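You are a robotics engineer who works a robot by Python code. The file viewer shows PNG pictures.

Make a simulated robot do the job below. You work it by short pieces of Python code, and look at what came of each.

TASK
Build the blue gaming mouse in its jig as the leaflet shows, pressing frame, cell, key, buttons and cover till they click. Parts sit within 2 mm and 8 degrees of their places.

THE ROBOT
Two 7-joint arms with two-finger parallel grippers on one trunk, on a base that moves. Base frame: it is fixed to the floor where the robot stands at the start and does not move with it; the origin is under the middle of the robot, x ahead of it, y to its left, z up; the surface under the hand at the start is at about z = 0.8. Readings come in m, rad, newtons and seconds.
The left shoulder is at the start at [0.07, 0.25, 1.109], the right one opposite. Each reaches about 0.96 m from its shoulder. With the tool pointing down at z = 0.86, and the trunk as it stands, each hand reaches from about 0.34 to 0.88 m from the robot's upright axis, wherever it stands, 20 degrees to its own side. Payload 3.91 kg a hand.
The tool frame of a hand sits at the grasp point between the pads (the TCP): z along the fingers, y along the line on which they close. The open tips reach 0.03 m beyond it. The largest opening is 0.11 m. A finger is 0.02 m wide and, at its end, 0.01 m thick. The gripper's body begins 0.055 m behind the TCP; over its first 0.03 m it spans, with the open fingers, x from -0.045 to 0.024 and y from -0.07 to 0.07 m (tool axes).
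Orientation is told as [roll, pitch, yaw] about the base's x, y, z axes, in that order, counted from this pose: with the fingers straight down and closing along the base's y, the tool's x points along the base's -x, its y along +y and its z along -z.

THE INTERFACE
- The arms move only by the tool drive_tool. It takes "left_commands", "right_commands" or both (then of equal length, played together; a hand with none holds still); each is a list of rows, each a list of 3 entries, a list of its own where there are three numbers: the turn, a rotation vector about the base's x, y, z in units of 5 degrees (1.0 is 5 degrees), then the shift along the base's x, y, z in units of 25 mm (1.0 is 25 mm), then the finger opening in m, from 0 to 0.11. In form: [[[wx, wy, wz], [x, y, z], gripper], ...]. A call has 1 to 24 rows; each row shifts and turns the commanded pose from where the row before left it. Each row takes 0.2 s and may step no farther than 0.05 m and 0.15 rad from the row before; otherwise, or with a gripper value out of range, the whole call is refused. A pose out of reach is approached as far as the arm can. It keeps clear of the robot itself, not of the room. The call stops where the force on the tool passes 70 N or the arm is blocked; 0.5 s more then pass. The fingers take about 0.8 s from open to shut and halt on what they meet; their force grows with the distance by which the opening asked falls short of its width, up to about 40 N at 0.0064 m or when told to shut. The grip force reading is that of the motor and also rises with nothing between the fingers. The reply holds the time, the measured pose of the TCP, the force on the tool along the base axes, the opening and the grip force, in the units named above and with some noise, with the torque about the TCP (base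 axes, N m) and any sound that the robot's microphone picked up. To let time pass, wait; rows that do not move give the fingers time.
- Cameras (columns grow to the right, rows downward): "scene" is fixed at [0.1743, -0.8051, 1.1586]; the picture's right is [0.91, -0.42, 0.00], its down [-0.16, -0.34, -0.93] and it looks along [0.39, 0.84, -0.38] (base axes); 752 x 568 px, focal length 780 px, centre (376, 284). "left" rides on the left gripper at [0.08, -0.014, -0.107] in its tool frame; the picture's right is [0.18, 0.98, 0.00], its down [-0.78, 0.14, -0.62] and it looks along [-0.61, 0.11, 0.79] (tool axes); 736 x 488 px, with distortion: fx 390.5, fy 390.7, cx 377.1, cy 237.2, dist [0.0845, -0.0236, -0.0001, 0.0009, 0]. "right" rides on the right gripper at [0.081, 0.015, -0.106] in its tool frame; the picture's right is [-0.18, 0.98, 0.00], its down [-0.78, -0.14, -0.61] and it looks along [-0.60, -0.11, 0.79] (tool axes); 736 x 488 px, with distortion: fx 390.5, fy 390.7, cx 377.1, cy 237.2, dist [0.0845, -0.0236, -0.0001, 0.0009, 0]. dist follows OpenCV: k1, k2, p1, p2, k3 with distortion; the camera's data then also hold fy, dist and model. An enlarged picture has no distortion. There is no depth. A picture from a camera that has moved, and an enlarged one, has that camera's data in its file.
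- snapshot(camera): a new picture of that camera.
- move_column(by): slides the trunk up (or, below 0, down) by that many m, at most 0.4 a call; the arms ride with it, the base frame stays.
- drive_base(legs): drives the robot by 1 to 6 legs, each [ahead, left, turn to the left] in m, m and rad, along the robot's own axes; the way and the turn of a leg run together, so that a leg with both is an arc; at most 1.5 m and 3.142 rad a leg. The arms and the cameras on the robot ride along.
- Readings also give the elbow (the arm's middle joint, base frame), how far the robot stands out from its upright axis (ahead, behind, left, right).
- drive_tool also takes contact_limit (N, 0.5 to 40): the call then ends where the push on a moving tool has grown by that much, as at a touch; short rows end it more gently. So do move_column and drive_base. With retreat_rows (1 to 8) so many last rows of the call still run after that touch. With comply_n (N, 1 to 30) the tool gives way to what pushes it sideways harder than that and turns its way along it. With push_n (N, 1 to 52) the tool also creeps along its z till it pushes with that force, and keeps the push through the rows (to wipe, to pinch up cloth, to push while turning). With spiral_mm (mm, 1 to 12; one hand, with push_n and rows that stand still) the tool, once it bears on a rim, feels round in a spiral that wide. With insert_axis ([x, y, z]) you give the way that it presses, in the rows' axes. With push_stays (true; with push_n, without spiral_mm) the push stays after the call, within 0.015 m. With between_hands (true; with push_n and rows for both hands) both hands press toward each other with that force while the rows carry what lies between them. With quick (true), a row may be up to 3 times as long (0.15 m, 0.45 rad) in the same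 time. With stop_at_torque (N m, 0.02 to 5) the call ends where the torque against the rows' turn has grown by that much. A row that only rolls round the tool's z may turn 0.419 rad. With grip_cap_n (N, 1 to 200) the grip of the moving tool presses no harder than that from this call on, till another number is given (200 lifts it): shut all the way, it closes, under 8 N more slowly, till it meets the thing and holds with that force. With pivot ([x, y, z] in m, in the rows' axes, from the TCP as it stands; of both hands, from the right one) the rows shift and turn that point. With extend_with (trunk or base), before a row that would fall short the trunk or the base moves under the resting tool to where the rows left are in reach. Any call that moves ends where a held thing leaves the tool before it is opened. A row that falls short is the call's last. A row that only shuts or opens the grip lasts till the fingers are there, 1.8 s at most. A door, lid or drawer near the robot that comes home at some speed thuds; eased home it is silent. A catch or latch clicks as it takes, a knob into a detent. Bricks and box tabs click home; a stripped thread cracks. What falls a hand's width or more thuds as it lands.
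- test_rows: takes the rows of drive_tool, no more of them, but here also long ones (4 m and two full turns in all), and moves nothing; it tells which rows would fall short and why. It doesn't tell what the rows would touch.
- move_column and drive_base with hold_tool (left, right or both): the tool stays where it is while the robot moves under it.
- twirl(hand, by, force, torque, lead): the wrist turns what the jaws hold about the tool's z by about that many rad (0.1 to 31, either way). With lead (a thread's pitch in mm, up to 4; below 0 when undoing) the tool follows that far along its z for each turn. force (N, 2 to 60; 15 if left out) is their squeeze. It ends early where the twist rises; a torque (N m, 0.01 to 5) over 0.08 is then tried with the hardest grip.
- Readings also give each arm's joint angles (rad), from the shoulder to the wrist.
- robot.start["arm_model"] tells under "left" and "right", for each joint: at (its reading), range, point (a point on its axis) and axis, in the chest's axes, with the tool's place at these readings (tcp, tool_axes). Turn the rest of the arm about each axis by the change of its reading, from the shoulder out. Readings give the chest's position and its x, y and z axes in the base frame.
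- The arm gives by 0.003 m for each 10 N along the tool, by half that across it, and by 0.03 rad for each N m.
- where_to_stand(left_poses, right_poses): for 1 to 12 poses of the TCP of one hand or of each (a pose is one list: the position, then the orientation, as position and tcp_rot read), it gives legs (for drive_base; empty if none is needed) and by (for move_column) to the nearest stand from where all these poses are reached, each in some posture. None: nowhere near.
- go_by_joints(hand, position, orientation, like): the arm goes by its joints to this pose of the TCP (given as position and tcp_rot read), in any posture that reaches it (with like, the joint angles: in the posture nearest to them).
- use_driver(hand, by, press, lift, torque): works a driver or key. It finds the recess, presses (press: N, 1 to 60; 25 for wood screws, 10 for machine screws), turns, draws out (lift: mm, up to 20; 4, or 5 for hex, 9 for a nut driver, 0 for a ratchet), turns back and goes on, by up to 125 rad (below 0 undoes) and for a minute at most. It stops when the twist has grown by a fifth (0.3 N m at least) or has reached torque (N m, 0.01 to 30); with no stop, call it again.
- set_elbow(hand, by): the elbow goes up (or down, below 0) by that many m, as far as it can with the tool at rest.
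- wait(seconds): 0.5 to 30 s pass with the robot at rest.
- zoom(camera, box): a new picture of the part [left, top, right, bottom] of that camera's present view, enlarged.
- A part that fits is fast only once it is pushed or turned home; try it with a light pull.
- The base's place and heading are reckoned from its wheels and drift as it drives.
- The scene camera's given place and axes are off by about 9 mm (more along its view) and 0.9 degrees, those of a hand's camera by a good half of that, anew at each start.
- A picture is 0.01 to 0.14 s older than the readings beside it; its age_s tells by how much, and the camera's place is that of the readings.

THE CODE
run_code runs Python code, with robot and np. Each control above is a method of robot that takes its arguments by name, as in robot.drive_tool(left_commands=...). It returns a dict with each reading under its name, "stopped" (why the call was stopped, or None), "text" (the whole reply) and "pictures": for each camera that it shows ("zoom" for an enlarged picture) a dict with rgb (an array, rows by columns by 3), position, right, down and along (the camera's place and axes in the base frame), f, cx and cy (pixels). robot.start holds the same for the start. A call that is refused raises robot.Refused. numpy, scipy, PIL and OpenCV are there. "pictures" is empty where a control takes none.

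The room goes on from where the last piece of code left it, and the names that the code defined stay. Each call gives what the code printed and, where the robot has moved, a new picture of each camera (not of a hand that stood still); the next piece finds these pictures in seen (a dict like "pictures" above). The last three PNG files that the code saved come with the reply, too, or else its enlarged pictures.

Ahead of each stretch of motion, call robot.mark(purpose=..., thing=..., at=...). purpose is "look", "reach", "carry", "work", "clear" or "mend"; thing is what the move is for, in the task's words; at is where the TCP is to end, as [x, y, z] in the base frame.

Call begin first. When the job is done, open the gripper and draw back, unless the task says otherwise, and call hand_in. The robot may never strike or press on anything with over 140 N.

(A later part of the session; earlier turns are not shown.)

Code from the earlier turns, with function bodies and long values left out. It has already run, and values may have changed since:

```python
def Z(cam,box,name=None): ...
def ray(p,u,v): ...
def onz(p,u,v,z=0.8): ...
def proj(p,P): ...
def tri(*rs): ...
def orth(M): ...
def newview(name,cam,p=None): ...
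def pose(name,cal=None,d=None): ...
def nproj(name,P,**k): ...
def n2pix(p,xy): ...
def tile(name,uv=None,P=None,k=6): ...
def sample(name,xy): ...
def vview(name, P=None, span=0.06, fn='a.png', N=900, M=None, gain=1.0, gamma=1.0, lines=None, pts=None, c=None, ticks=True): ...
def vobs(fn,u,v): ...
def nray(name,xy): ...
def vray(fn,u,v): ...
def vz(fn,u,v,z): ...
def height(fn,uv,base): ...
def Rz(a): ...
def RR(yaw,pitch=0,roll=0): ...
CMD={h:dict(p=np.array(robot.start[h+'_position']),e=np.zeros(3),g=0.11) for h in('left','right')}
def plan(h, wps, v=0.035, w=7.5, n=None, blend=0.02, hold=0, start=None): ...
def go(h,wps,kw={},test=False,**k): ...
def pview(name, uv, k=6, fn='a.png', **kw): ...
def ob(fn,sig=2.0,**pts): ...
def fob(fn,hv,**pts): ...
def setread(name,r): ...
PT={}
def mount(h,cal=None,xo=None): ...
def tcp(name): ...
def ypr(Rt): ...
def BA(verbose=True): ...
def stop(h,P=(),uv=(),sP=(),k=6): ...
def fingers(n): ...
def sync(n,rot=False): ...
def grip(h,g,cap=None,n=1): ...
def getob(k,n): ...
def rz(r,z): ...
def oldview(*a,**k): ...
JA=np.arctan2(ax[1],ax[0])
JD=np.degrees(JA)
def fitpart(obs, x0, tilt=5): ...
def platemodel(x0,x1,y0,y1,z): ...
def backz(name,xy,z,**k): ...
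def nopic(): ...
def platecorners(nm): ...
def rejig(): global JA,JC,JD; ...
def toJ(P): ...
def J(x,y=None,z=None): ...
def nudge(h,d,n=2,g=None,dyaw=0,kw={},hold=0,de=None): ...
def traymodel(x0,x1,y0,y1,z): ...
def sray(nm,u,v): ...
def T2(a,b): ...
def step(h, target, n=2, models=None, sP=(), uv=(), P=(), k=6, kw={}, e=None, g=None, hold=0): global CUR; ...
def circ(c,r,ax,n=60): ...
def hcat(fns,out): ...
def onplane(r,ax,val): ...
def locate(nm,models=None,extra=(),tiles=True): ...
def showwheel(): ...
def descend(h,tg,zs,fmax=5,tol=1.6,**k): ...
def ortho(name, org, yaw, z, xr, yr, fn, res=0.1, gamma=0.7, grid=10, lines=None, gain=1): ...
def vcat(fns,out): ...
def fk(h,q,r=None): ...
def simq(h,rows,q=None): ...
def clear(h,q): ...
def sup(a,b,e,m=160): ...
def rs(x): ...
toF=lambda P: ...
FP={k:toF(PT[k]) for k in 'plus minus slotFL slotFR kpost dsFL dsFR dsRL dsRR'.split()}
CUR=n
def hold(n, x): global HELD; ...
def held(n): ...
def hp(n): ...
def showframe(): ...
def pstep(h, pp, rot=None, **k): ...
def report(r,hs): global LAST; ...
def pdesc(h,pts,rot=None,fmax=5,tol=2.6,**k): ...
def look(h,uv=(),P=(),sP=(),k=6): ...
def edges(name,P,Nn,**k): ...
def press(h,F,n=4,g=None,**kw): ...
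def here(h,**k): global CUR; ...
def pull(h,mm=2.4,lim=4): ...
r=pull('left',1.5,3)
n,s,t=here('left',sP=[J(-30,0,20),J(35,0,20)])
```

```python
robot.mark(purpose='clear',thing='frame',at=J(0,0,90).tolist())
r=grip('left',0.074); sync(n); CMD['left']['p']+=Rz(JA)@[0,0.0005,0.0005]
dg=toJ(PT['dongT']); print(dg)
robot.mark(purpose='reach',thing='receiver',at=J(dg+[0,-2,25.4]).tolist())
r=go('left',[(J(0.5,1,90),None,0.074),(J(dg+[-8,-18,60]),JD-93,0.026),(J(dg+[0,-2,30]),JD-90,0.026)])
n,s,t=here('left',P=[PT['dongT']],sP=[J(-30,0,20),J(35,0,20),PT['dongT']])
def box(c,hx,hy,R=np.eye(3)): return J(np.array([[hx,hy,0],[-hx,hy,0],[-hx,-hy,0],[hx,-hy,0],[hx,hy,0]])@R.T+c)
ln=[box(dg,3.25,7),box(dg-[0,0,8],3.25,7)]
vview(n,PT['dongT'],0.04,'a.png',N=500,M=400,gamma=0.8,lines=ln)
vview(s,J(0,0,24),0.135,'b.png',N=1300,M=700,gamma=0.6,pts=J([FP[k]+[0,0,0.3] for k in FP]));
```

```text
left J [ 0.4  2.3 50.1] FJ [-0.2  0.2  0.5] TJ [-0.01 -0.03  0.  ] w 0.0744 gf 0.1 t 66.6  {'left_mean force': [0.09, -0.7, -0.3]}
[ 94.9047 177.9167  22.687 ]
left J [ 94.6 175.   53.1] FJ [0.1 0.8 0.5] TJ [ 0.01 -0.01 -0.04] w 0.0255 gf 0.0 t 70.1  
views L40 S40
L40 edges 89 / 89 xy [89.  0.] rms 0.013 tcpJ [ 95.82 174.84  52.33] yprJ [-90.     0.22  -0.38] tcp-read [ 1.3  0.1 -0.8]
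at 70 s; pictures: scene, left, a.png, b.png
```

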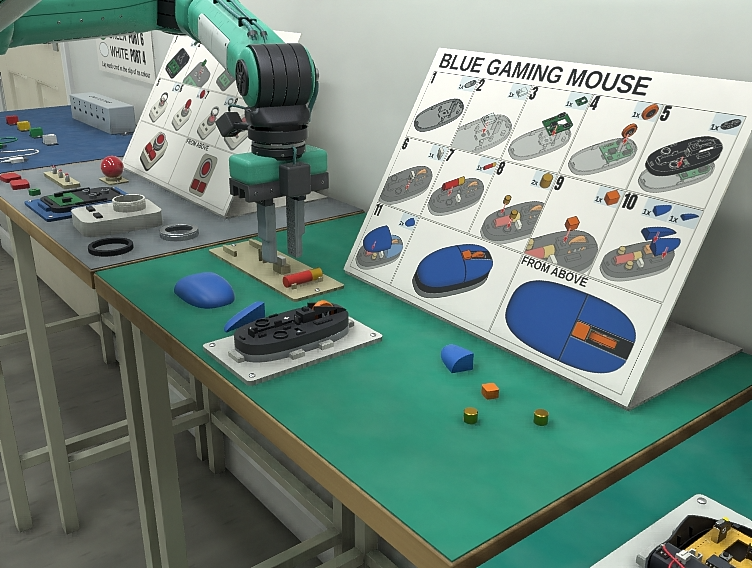

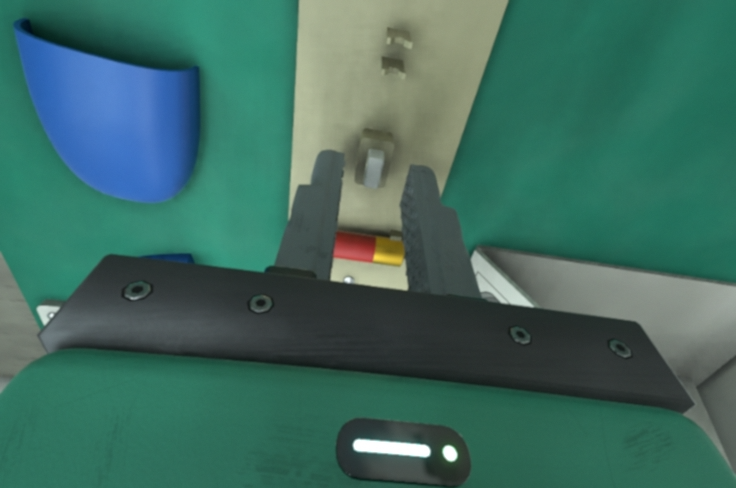

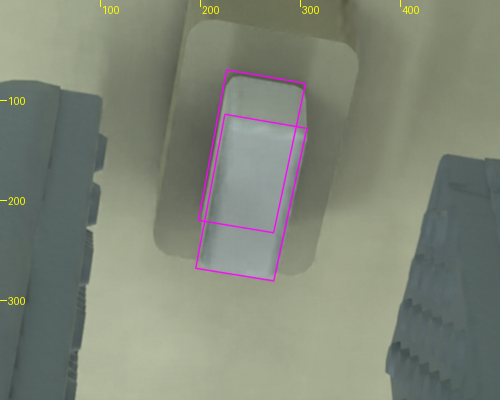

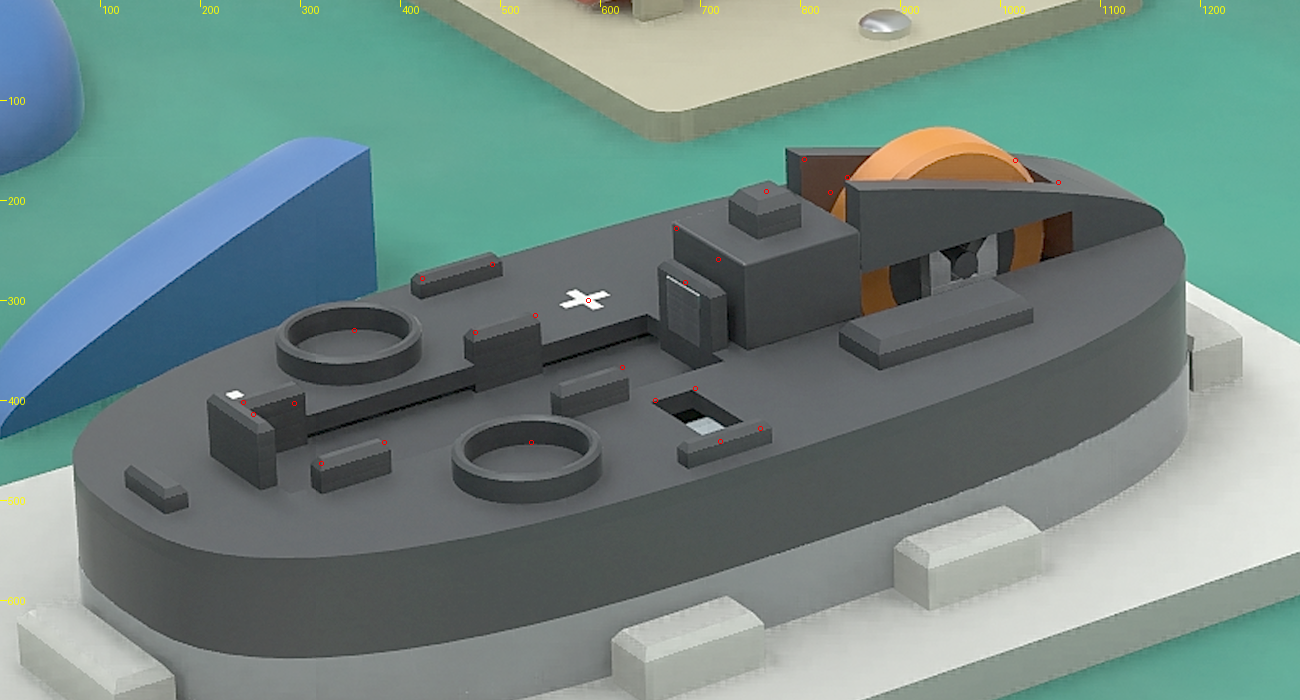

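```python
SFR=s
for uv in[(70,55),(160,95),(80,140),(150,170)]: tile(n,uv,k=5)
n,s,t=step('left',dg+[0.1,-2.3,25.3])
if abs(t[0]-dg[0])<1.5 and abs(t[2]-dg[2]-25.3)<1.4:
    r=grip('left',0.0,cap=15); off=t-dg; off[0]=0
    tg=np.array([-4.3,-17.2,32.5])+off
    robot.mark(purpose='carry',thing='receiver',at=J(tg).tolist())
    if 0.004<r['left_gripper_width']<0.008:
        sync(n); r=go('left',[(J(t+[0,0,7]),None,None),(J(t+[0,0,18]),None,None),(J(t+[-5,-10,38]),None,None),(J(tg+[6,14,28]),None,None),(J(tg+[0,0,16]),None,None)])
    n,s,t=here('left',uv=[(375,160),(375,90)],sP=[J(-4,-17,35)],k=5)
    pview(n,(375,125),6,'a.png',N=900,M=900,gamma=0.6)
    vview(s,J(-4,-17,35),0.05,'b.png',N=700,M=600,gamma=0.6)
else: nopic()
```

```text
left J [ 94.4 176.9  47.6] FJ [-1.  -0.9  0.8] TJ [-0.02  0.    0.01] w 0.0255 gf 0.1 t 71.0  
views L41 S41
L41 edges 84 / 84 xy [84.  0.] rms 0.015 tcpJ [ 93.79 176.42  47.82] yprJ [-90.09   0.28  -0.37] tcp-read [-0.5 -0.6  0.2]
miss [-1.22  0.8  -0.17]
left J [ 94.6 177.   48.5] FJ [ 3.1 -0.6  2.3] TJ [ 0.01 -0.11  0.  ] w 0.0058 gf 17.3 t 72.9  {'left_mean force': [1.05, 0.23, 0.76]}
left J [ -3.6 -20.   75.1] FJ [0.4 0.4 0.2] TJ [-0.01  0.02  0.02] w 0.0058 gf 17.0 t 75.5  
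views L42 S42
L42 edges 137 / 137 xy [76. 61.] rms 0.029 tcpJ [ -4.28 -20.6   76.25] yprJ [-90.04  -0.07  -0.44] tcp-read [-0.6 -0.7  1.2]
at 76 s; pictures: scene, left, a.png, b.png
```

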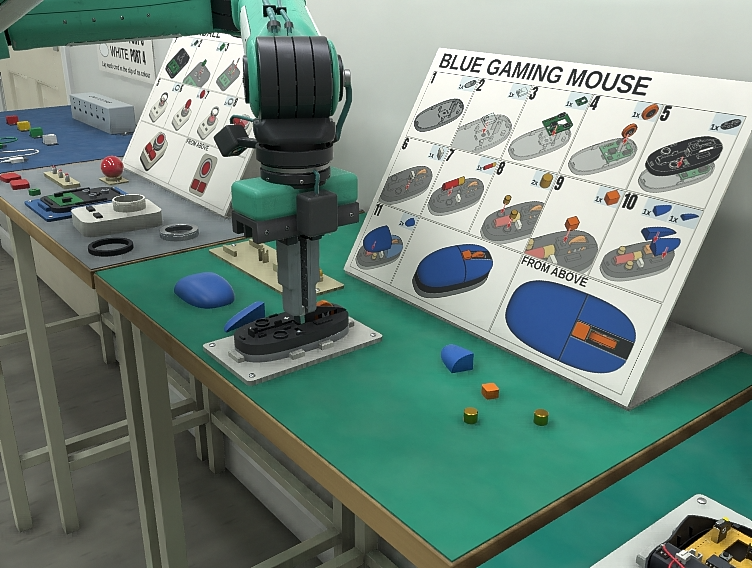

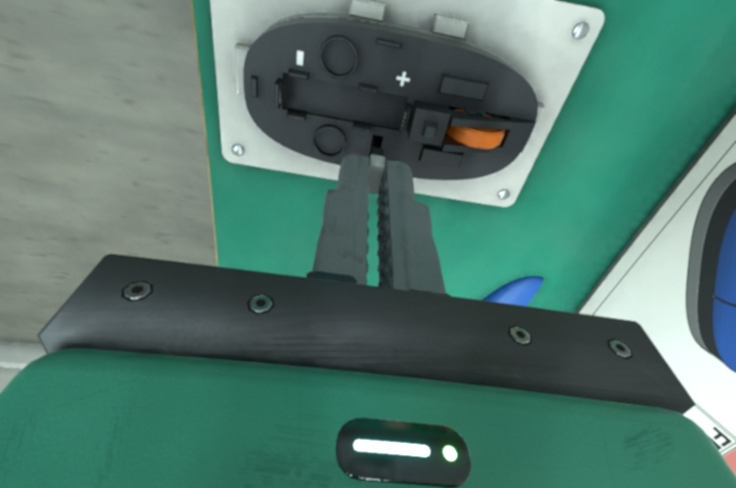

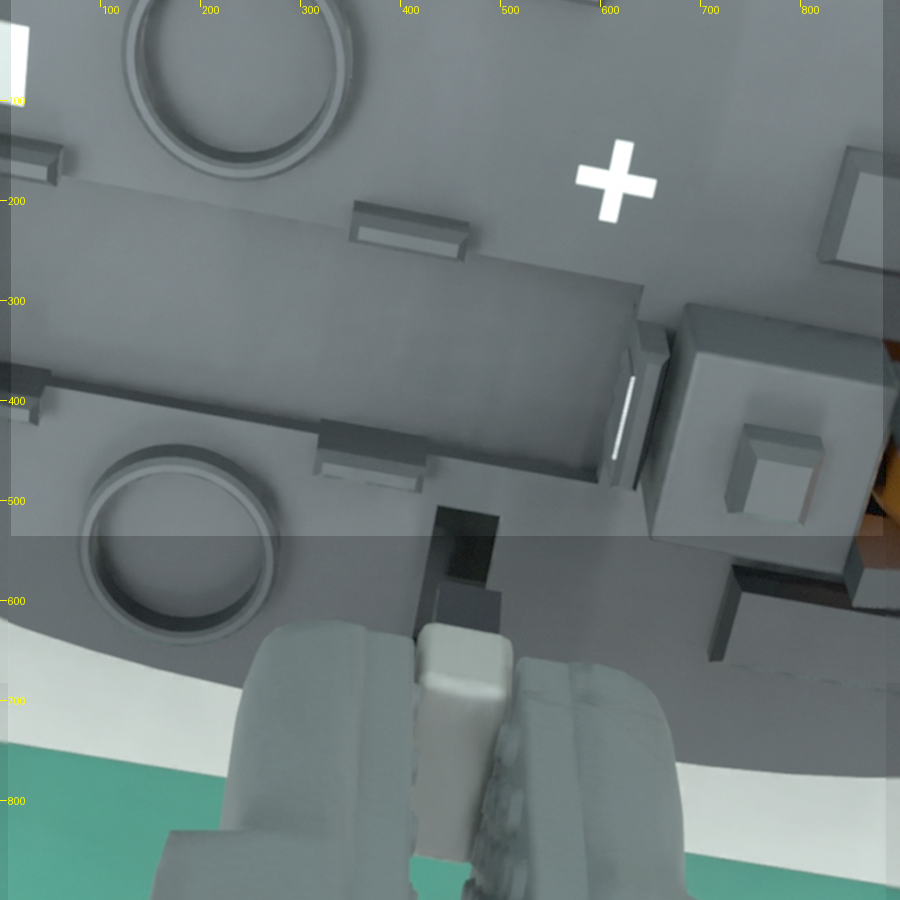

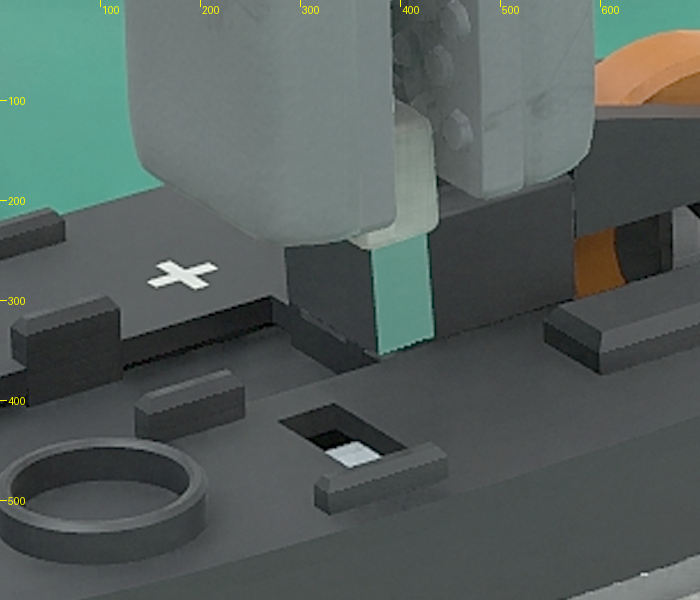

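```python
for uv in[(290,75),(480,110),(480,155),(330,50)]: tile(n,uv,k=5)
x=fitpart([('a.png',438,579,(-2.25,6,0)),('a.png',502,590,(2.25,6,0)),('b.png',379,356,(-2.25,-6,0)),('b.png',436,339,(2.25,-6,0)),('b.png',289,305,(-2.25,6,0))],[-4,-19,33,0,0,0],tilt=0.7);hold(n,x)
a=T2(('a.png',437,505),('b.png',278,421));b=T2(('a.png',500,516),('b.png',333,403));print(a,b,T2(('a.png',616,181),('b.png',183,274)),T2(('a.png',179,551),('b.png',101,485)))
slot=(a[0]+b[0])/2-[0,6.15,0];print(slot,'plug len',toJ(np.r_[0,0,height('b.png',(373,250),J(x[:3]+[-2.25,-6,0]))])[2]-x[2])
vview(SFR,J(0,0,24),0.135,'/tmp/s.jpg',N=1300,M=700,gamma=0.6)
MP={}
for k,a,b in[('kpost',(779,491),(764,188)),('ringL',(238,66),(349,333)),('ringR',(179,551),(526,449)),('pedRL',(695,350),(672,224)),('pedRR',(650,537),(745,265)),('pedFR',(845,571),(860,231)),('postRL',(743,423),(730,222)),('conF',(623,417),(683,285)),('padRR',(724,661),(883,342)),('spR',(853,607),(861,191)),('wellFL',(644,285),(647,315))]:
    MP[k],e=T2(('a.png',*a),('/tmp/s.jpg',*b)); print(k,MP[k],e)
LFR=n; nopic()
```

```text
part [ -3.95 -18.29  33.77   0.66  -0.11  -0.47] res [0.6 0.4 1.  0.9 0.9]
(array([ -6.75, -10.97,  23.99]), 0.0) (array([ -1.99, -10.92,  24.05]), 0.0) (array([ 1.1 , 14.42, 24.32]), 0.0) (array([-25.17, -16.98,  26.54]), 0.0)
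[ -4.37  -17.095  24.02 ] plug len 8.370565783515886
kpost [14.92  0.42 38.24] 0.0
ringL [-25.25  17.66  26.61] 0.0001
ringR [-25.24 -16.98  26.44] 0.0
pedRL [ 7.71  7.23 33.68] 0.0
pedRR [ 7.88 -6.38 33.76] 0.0001
pedFR [22.19 -6.34 33.72] 0.0
postRL [12.16  3.05 34.15] 0.0001
conF [ 4.53  0.42 29.99] 0.0
padRR [ 16.93 -18.14  26.77] 0.0
spR [22.23 -6.8  38.45] 0.0
wellFL [ 4.61  7.78 23.91] 0.0
at 76 s; pictures: n.png
```

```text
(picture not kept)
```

```python
n,s,t=pdesc('left',[slot+[0,0,4.2],slot+[0,0,1.2]],rot=(0,0,0))
n,s=look('left',sP=[J(-4,-17,30)]);vview(s,J(-4,-17,28),0.04,'b.png',N=500,M=400,gamma=0.6);
```

```text
left J [ -4.2 -17.9  69.2] FJ [-0.  -0.5  0.3] TJ [-0.02 -0.01 -0.02] w 0.0058 gf 17.1 t 76.5  
views L43 S43
L43 edges 142 / 146 xy [78. 64.] rms 0.027 tcpJ [ -4.52 -18.84  69.44] yprJ [-90.57   0.41  -0.15] tcp-read [-0.1 -1.   0.2]
miss [ 0.13  0.92 -1.24]
PART (array([ -3.94, -16.17,  26.99]), array([ 0.12, -0.41,  0.01]))
left J [ -3.7 -18.   66.6] FJ [ 0.3 -0.5 -0.1] TJ [ 0.01 -0.01  0.01] w 0.0058 gf 16.8 t 77.2  
views L44 S44
L44 edges 142 / 142 xy [78. 64.] rms 0.023 tcpJ [ -4.68 -19.07  67.54] yprJ [-90.55   0.44  -0.14] tcp-read [-0.7 -1.3  0.9]
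miss [ 0.26  0.69 -0.14]
PART (array([ -4.1 , -16.39,  25.08]), array([ 0.14, -0.42,  0.04]))
at 77 s; pictures: scene, left, b.png
```

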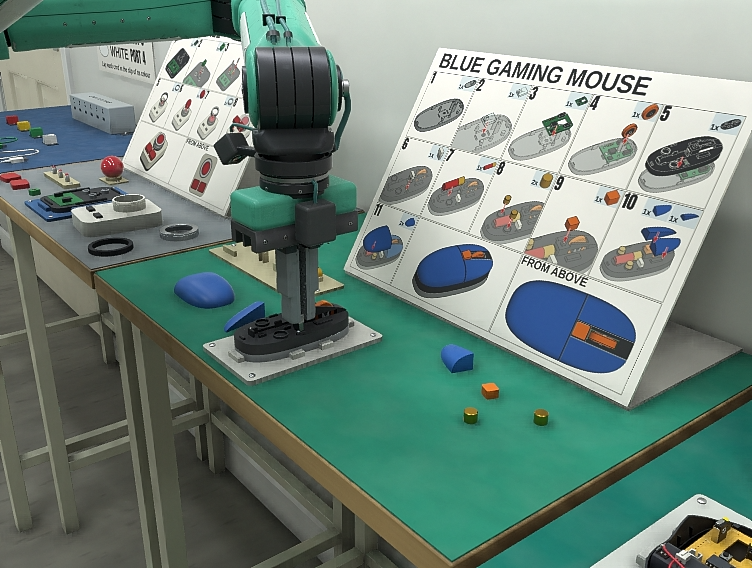

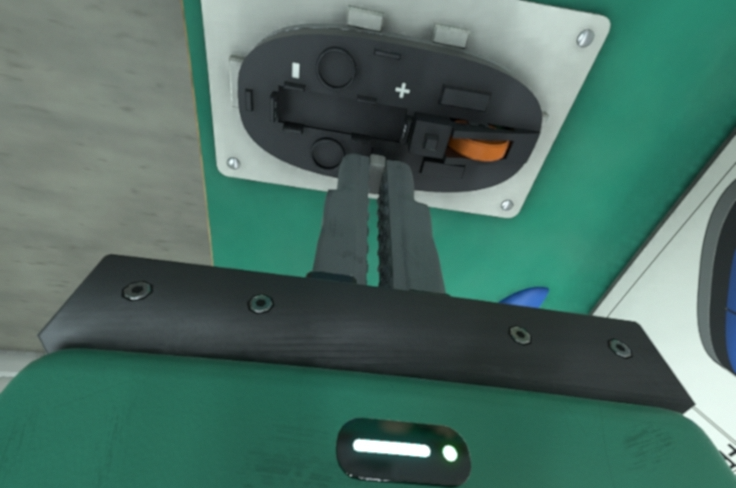

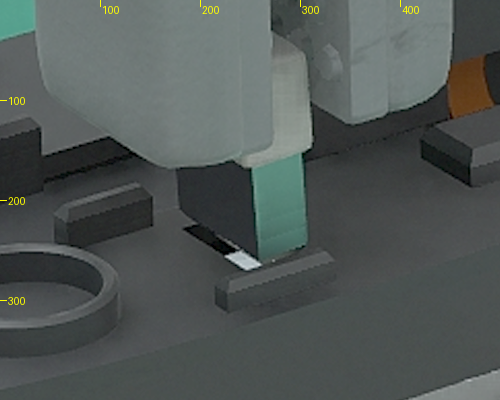

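```python
n,s,t=pdesc('left',[slot+[0,0,-1.0],slot+[0,0,-4.5],slot+[0,0,-7.8]],fmax=3.5)
n,s=look('left',sP=[J(-4,-17,30)]);vview(s,J(-4,-17,28),0.04,'b.png',N=500,M=400,gamma=0.6);
```

```text
left J [ -5.4 -19.3  65.5] FJ [ 0.9  0.2 -0.2] TJ [-0.03  0.01  0.02] w 0.0058 gf 16.7 t 77.9  
views L45 S45
L45 edges 142 / 144 xy [78. 64.] rms 0.022 tcpJ [ -5.06 -19.84  64.78] yprJ [-90.53   0.73  -0.46] tcp-read [ 0.4 -0.4 -0.7]
miss [-0.11 -0.06 -0.7 ]
PART (array([ -4.72, -16.94,  22.33]), array([ 0.16, -0.1 ,  0.33]))
left J [ -6.1 -20.2  62.2] FJ [ 2.3 -1.3  1.7] TJ [-0.05 -0.08 -0.05] w 0.0058 gf 16.8 t 78.7  
views L46 S46
L46 edges 141 / 142 xy [78. 63.] rms 0.022 tcpJ [ -5.29 -19.68  62.3 ] yprJ [-90.52   0.65  -0.32] tcp-read [0.6 0.7 0.1]
miss [-0.57  0.32  0.34]
PART (array([ -4.84, -16.83,  19.86]), array([ 0.17, -0.24,  0.25]))
left J [ -3.2 -18.5  59.6] FJ [ 0.2 -1.3  0.4] TJ [-0.08  0.03  0.01] w 0.0058 gf 16.7 t 79.4  
views L47 S47
L47 edges 144 / 144 xy [78. 66.] rms 0.022 tcpJ [ -4.62 -19.56  59.24] yprJ [-90.56   0.64  -0.54] tcp-read [-1.1 -1.4 -0.4]
miss [0.19 0.38 0.58]
PART (array([ -4.33, -16.72,  16.79]), array([ 0.14, -0.03,  0.24]))
at 79 s; pictures: scene, left, b.png
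```

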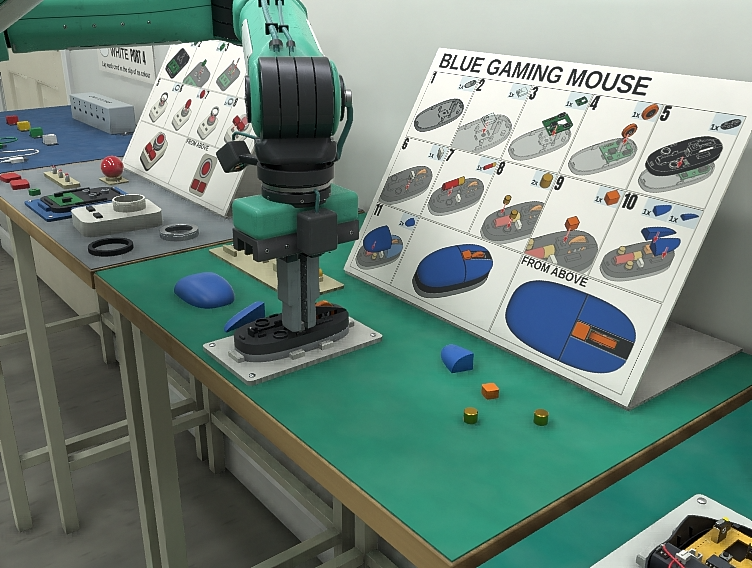

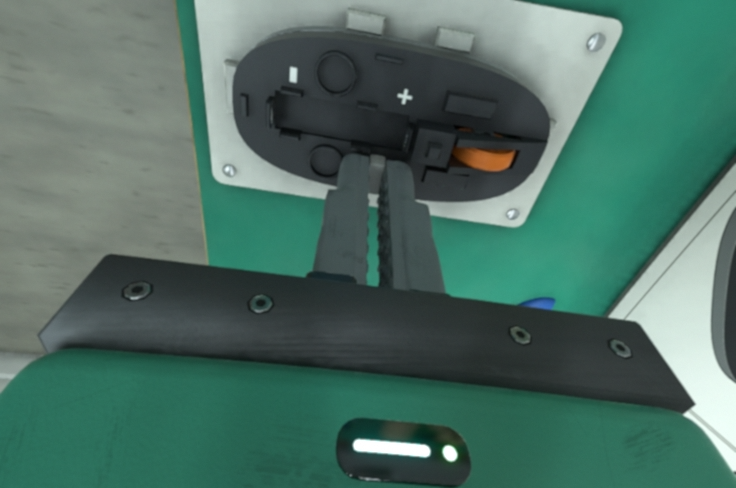

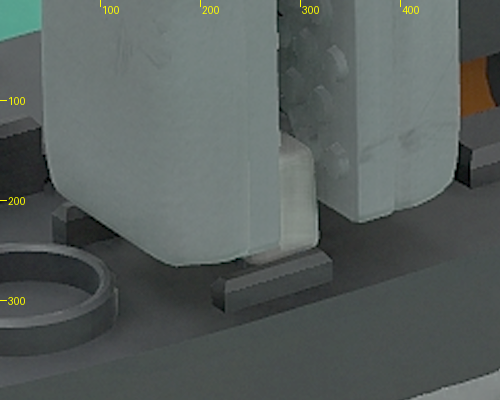

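```python
r=press('left',3,n=3)
vview('S0',[0.455,0.03,0.81],0.1,'/tmp/x.jpg',N=1200,M=800); oldview('S0',[0.455,0.03,0.81],0.1,'/tmp/x.jpg',N=1200,M=800)
ce=onplane(vray('/tmp/x.jpg',491,456),2,11.0); print(ce)
cc=np.array([ce[0]+25,ce[1],11.0])
robot.mark(purpose='clear',thing='receiver',at=J(-4,-19,85).tolist())
r=grip('left',0.014)
robot.mark(purpose='reach',thing='cell',at=J(cc+[-4,0,28.3]).tolist())
r=go('left',[(J(-4,-19,86),JD-90,0.014),(J(cc+[-12,-14,70]),JD-4,0.032),(J(cc+[-4,0,34]),JD,0.032)])
n,s,t=here('left',P=[J(cc-[10,0,0]),J(cc+[12,0,0])],sP=[J(-4,-17,28),J(cc)],k=5)
ln=[circ(cc-[25,0,0],7,0),circ(cc+[24,0,0],7,0)]
vview(n,J(cc),0.06,'/tmp/0.jpg',N=600,M=700,gamma=0.8,lines=ln)
vview(s,J(-4,-17,28),0.04,'/tmp/1.jpg',N=500,M=350,gamma=0.6);vview('S0',J(cc),0.06,'/tmp/2.jpg',N=500,M=350,gamma=0.8,lines=ln);vcat(['/tmp/1.jpg','/tmp/2.jpg'],'/tmp/3.jpg');hcat(['/tmp/0.jpg','/tmp/3.jpg'],'a.png')
```

```text
left J [ -4.7 -20.4  57.5] FJ [-1.6 -1.   4.2] TJ [-0.08  0.04  0.  ] w 0.0058 gf 16.9 t 80.2  {'left_mean force': [0.21, -0.45, 1.66]}
[ 69.8298 128.2723  11.    ]
left J [ -4.2 -20.6  57.7] FJ [-0.7 -0.3  0.2] TJ [-0.02  0.01  0.  ] w 0.0137 gf 0.1 t 81.2  {'left_mean force': [0.15, 0.3, 0.03]}
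left J [ 90.1 128.3  43.3] FJ [-0.2 -0.6  0.5] TJ [-0.01  0.01  0.01] w 0.0315 gf 0.0 t 84.8  
views L48 S48
L48 edges 239 / 239 xy [168.  71.] rms 0.025 tcpJ [ 90.11 128.73  44.59] yprJ [0.22 0.01 0.22] tcp-read [-0.   0.4  1.3]
at 85 s; pictures: scene, left, a.png
```

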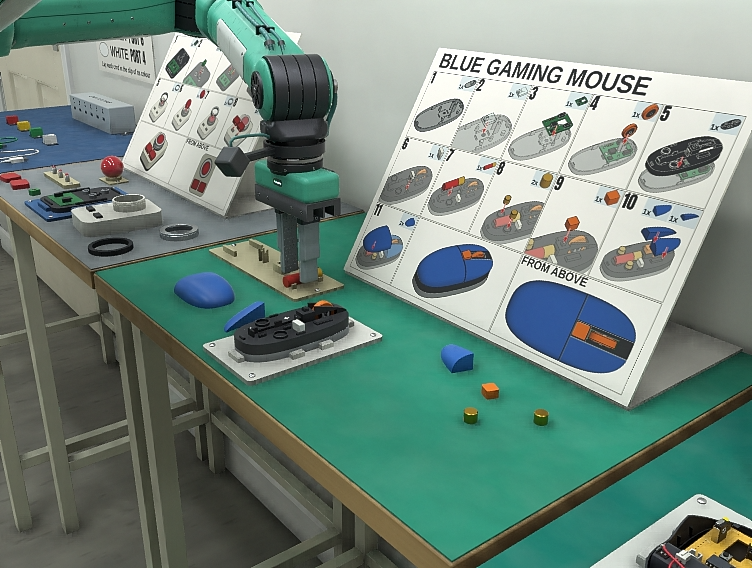

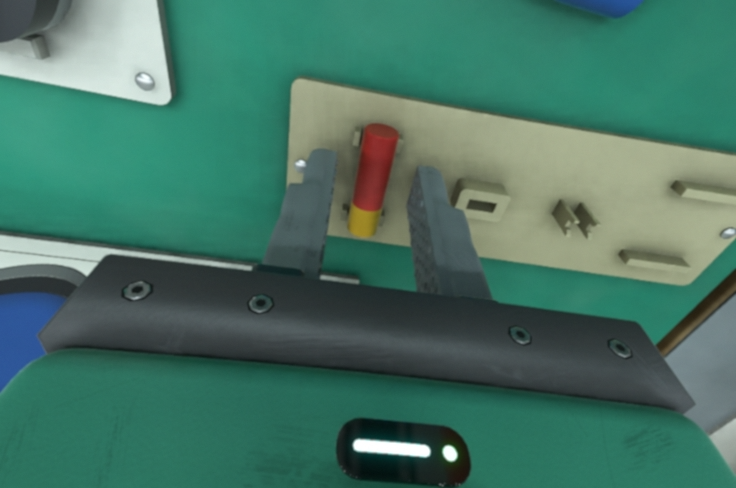

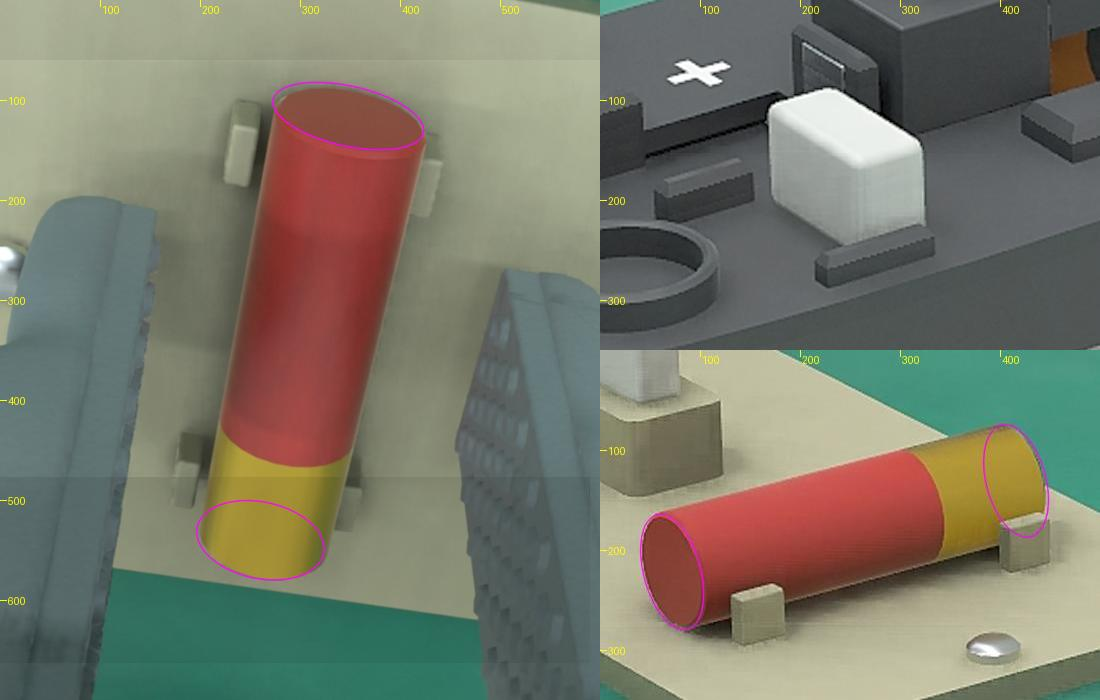

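```python
cc=np.array([95.0,128.35,11.0])
n,s,t=step('left',cc+[-2.8,0,28.0])
if abs(t[1]-cc[1])<1.6 and 36.5<t[2]<39.9 and t[0]>90:
    r=grip('left',0.0,cap=20)
    n,s,t=here('left'); off=t-cc; off[1]=0; print(off)
    cs=np.array([-20.7,0.35,27.5])
    robot.mark(purpose='carry',thing='cell',at=J(cs+off).tolist())
    if 0.012<r['left_gripper_width']<0.015 and t[2]<40.4:
        sync(n); r=go('left',[(J(t+[0,0,14]),None,None),(J(t+[-5,-6,42]),None,None),(J(cs+off+[10,12,27]),None,None),(J(cs+off+[0,0,16]),None,None)])
    n,s,t=here('left',uv=[(378,150),(370,210)],sP=[J(-20,0,35)],k=5)
    hold(n,np.r_[t-off,0,0,0])
    def showcell():
        p,R=held(n); ln=[circ(p-R[:,0]*25,7,0),circ(p+R[:,0]*24,7,0)]
        vview(n,J(p),0.06,'/tmp/0.jpg',N=500,M=600,gamma=0.7,lines=ln); vview(s,J(p-[0,0,4]),0.08,'/tmp/1.jpg',N=900,M=600,gamma=0.7,lines=ln);hcat(['/tmp/0.jpg','/tmp/1.jpg'],'a.png')
    showcell()
else: nopic()
```

```text
left J [ 92.9 128.5  38.9] FJ [-0.8 -0.  -1. ] TJ [ 0.01 -0.   -0.01] w 0.0315 gf 0.1 t 85.6  
views L49 S49
L49 edges 232 / 232 xy [164.  68.] rms 0.021 tcpJ [ 92.54 128.97  39.25] yprJ [0.18 0.03 0.28] tcp-read [-0.4  0.4  0.4]
miss [0.34 0.62 0.25]
left J [ 92.6 128.1  38.8] FJ [ 0.1 -3.2  0.2] TJ [-0.08 -0.02  0.  ] w 0.013 gf 20.1 t 87.0  {'left_mean force': [0.13, -0.59, 0.46]}
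views L50 S50
L50 edges 243 / 243 xy [162.  81.] rms 0.022 tcpJ [ 92.31 128.56  38.99] yprJ [0.14 0.2  0.48] tcp-read [-0.4  0.3  0.2]
[-2.6875  0.     27.988 ]
left J [-22.4   0.6  70.6] FJ [0.8 0.1 0. ] TJ [ 0.01 -0.03  0.04] w 0.013 gf 18.8 t 89.2  
views L51 S51
L51 edges 143 / 143 xy [ 25. 118.] rms 0.016 tcpJ [-22.91   0.57  71.24] yprJ [0.19 0.16 0.09] tcp-read [-0.5 -0.1  0.6]
at 89 s; pictures: scene, left, a.png
```

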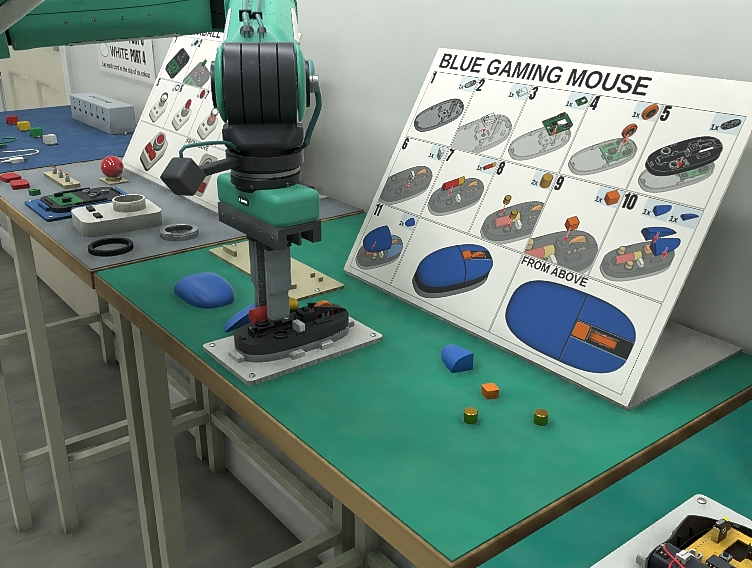

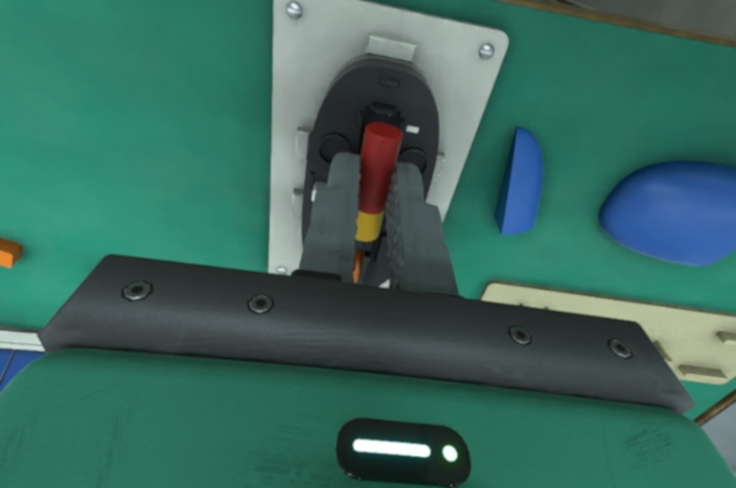

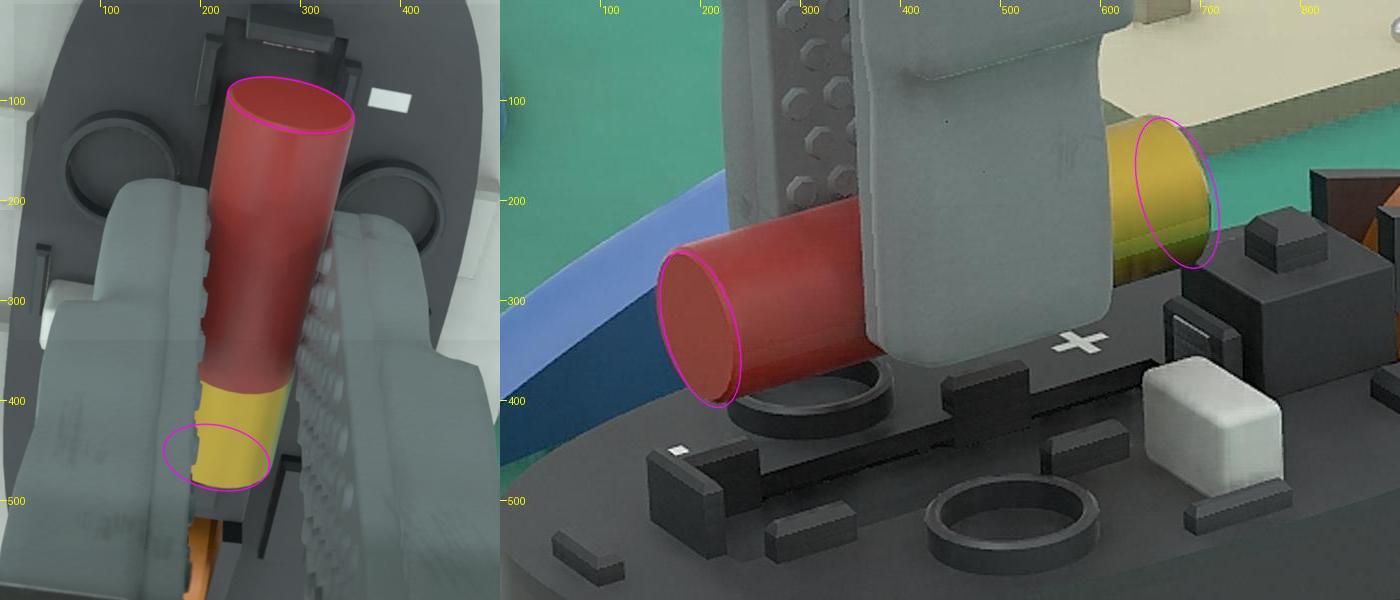

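```python
cr=onplane(vray('/tmp/0.jpg',289,46),2,30); mi=onplane(vray('/tmp/0.jpg',390,100),2,24.2); print(cr,mi,onplane(vray('/tmp/1.jpg',581,343),2,24.3))
for uv in[(520,155),(520,210),(655,190),(655,240),(700,190),(700,240)]: tile(n,uv)
cs=np.array([(cr[0]+4.53+(mi[0]+40.26))/2,mi[1]-14.0,27.5]); print(cs)
n,s,t=pdesc('left',[cs+[0,0,11.3],cs+[0,0,8],cs+[0,0,4.6],cs+[0,0,2]],fmax=4)
n,s=look('left',uv=[(378,150),(370,210)],sP=[J(-20,0,30)],k=5);showcell()
```

```text
[-46.7254   0.303   30.    ] [-40.263   14.4376  24.2   ] [ 1.1033 14.0236 24.3   ]
[-21.0992   0.4376  27.5   ]
left J [-22.7   0.7  65.7] FJ [ 0.1  0.1 -0.5] TJ [0.02 0.02 0.01] w 0.013 gf 19.0 t 90.2  
views L52 S52
L52 edges 145 / 145 xy [ 28. 117.] rms 0.022 tcpJ [-23.31  -0.02  67.38] yprJ [0.13 0.15 0.02] tcp-read [-0.4 -0.9  1.7]
miss [ 0.48 -0.45  0.59]
PART (array([-20.62,  -0.05,  39.39]), array([-0.06, -0.  , -0.07]))
left J [-23.1  -0.3  62.4] FJ [ 0.6 -0.4 -0.8] TJ [-0.02 -0.03 -0.06] w 0.013 gf 19.8 t 90.9  
views L53 S53
L53 edges 144 / 144 xy [ 30. 114.] rms 0.021 tcpJ [-24.09  -0.29  62.93] yprJ [0.14 0.13 0.06] tcp-read [-0.9 -0.2  0.5]
miss [-0.3  -0.77 -0.56]
PART (array([-21.39,  -0.31,  34.95]), array([-0.05, -0.02, -0.03]))
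left J [-23.6   0.9  60.7] FJ [-1.3 -0.6  2.4] TJ [-0.02  0.03  0.  ] w 0.013 gf 19.2 t 91.7  
views L54 S54
L54 edges 142 / 142 xy [ 28. 114.] rms 0.02 tcpJ [-23.58   0.5   61.16] yprJ [ 0.13  0.08 -0.07] tcp-read [ 0.1 -0.4  0.5]
miss [0.22 0.04 1.07]
PART (array([-20.85,   0.42,  33.17]), array([-0.06, -0.07, -0.16]))
left J [-23.9   1.1  59.1] FJ [-0.7 -2.   7. ] TJ [-0.01 -0.02 -0.03] w 0.013 gf 19.1 t 92.3  
views L55 S55
L55 edges 138 / 138 xy [ 25. 113.] rms 0.016 tcpJ [-23.47   0.74  59.18] yprJ [ 0.12  0.05 -0.15] tcp-read [ 0.5 -0.3  0.1]
miss [0.35 0.22 1.69]
PART (array([-20.73,   0.63,  31.19]), array([-0.07, -0.11, -0.23]))
halted
at 92 s; pictures: scene, left, a.png
```

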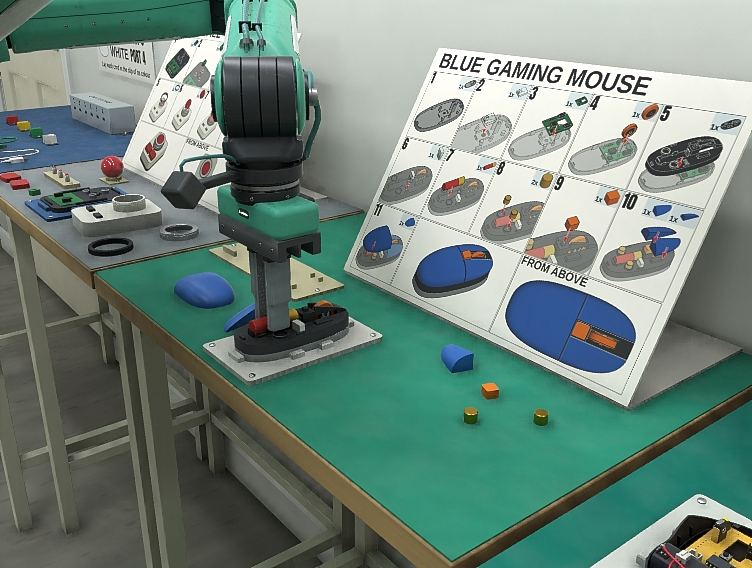

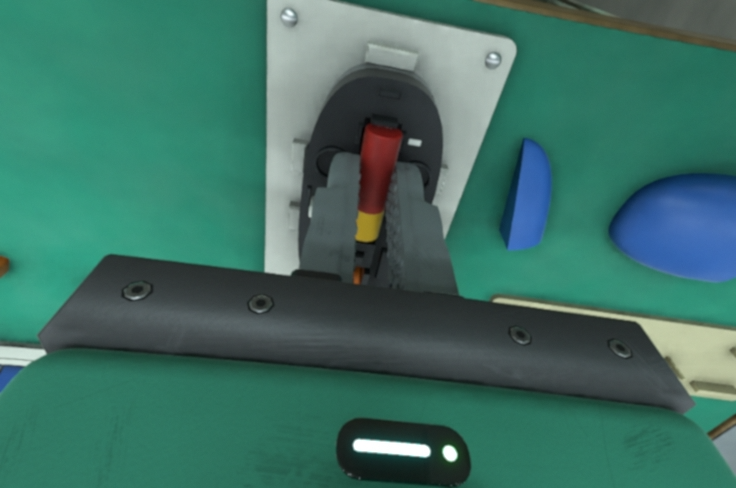

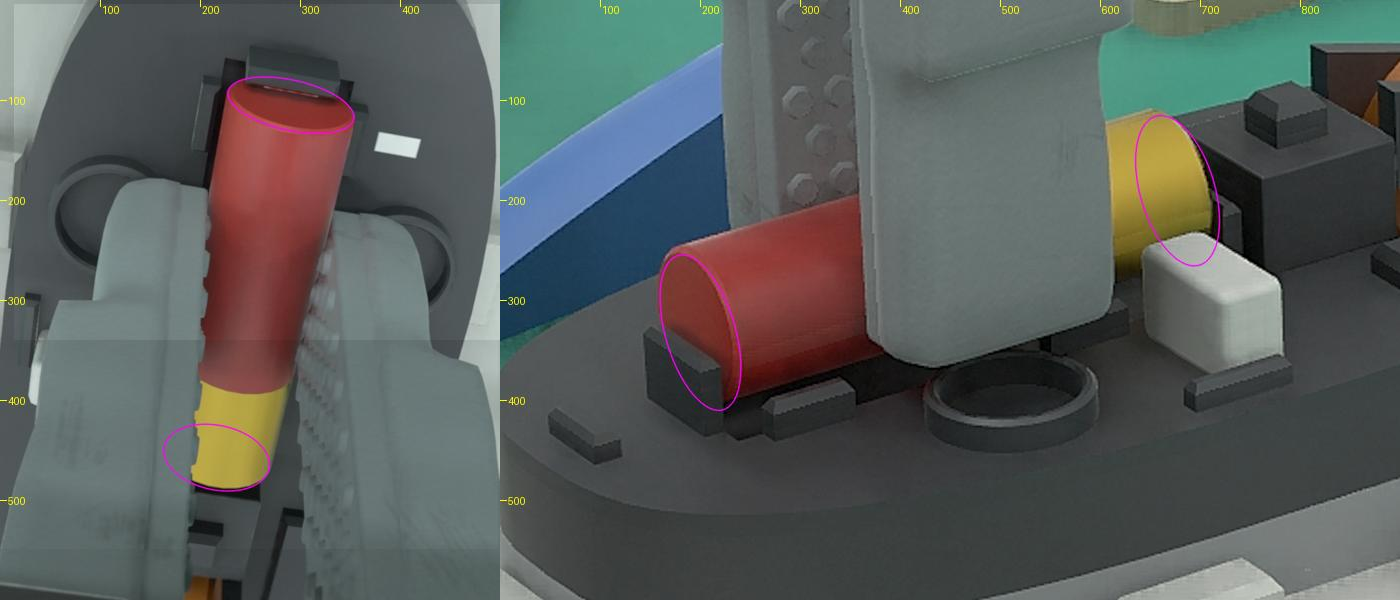

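```python
robot.mark(purpose='work',thing='cell',at=J(-23.5,0.5,56.5).tolist())
r=press('left',14,n=5)
n,s,t=here('left',uv=[(378,150),(370,210)],sP=[J(-20,0,30)],k=5);print(hp(n));showcell()
```

```text
left J [-23.5   1.3  57. ] FJ [-0.5 -1.4 13.1] TJ [-0.04 -0.09  0.  ] w 0.013 gf 20.0 t 93.5  {'left_mean force': [0.39, -1.25, 11.08]}
views L56 S56
L56 edges 135 / 135 xy [ 24. 111.] rms 0.017 tcpJ [-23.59   0.82  57.26] yprJ [ 0.14 -0.12 -0.17] tcp-read [ 0.  -0.5  0.3]
(array([-20.77,   0.69,  29.29]), array([-0.05, -0.28, -0.26]))
at 94 s; pictures: scene, a.png
```

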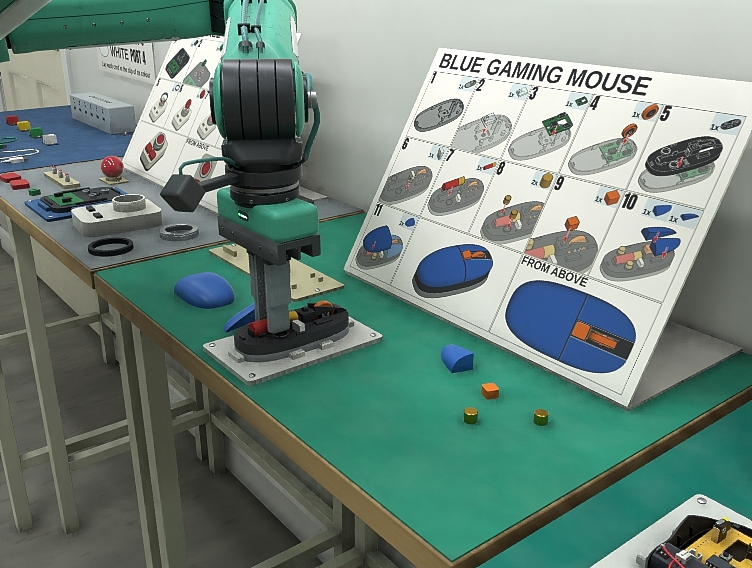

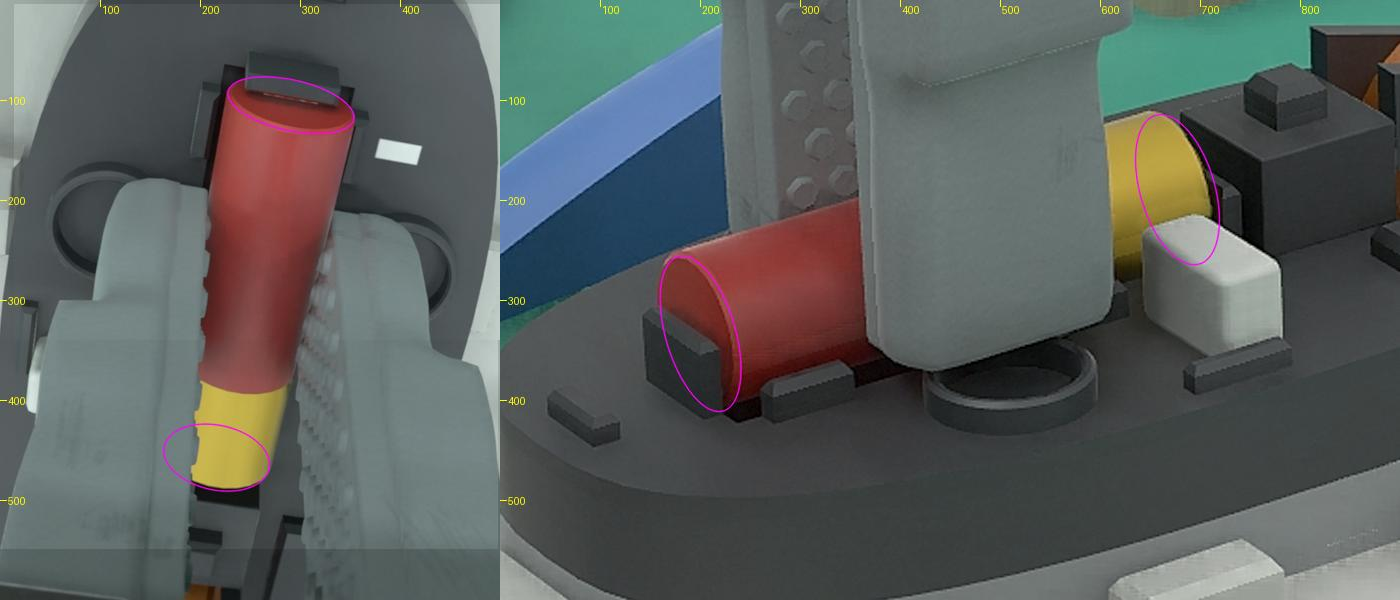

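```python
r=nudge('left',[0,-0.2,0.3],n=2)
n,s,t=here('left');print(hp(n));nopic()
```

```text
left J [-23.4   1.3  57. ] FJ [ 1. -3. 12.] TJ [-0.06 -0.1  -0.04] w 0.013 gf 19.5 t 94.0  
views L57 S57
L57 edges 141 / 141 xy [ 29. 112.] rms 0.017 tcpJ [-23.49   0.8   57.29] yprJ [ 0.13 -0.11 -0.14] tcp-read [ 0.  -0.5  0.3]
(array([-20.67,   0.69,  29.32]), array([-0.06, -0.26, -0.23]))
at 94 s; pictures: scene, n.png
```

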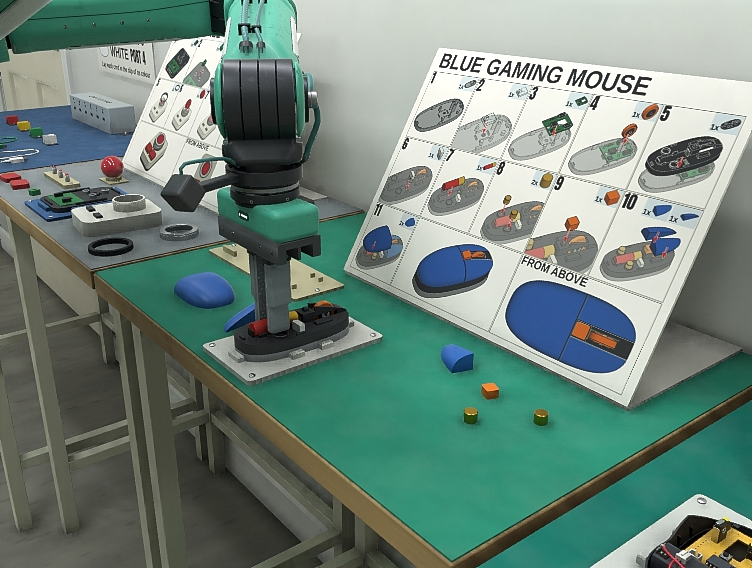

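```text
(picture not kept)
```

```python
r=nudge('left',[0,-0.2,3.2],n=2)
n,s,t=here('left',uv=[(378,150)],sP=[J(-20,0,30)],k=5);print(hp(n));showcell()
```

```text
left J [-23.4   1.3  57.1] FJ [ 0.1 -2.1  4.1] TJ [-0.07 -0.08  0.  ] w 0.013 gf 19.1 t 94.6  
views L58 S58
L58 edges 138 / 138 xy [ 26. 112.] rms 0.015 tcpJ [-23.41   0.83  57.38] yprJ [ 0.1  -0.02 -0.14] tcp-read [ 0.1 -0.5  0.3]
(array([-20.64,   0.72,  29.4 ]), array([-0.09, -0.18, -0.23]))
at 95 s; pictures: scene, a.png
```

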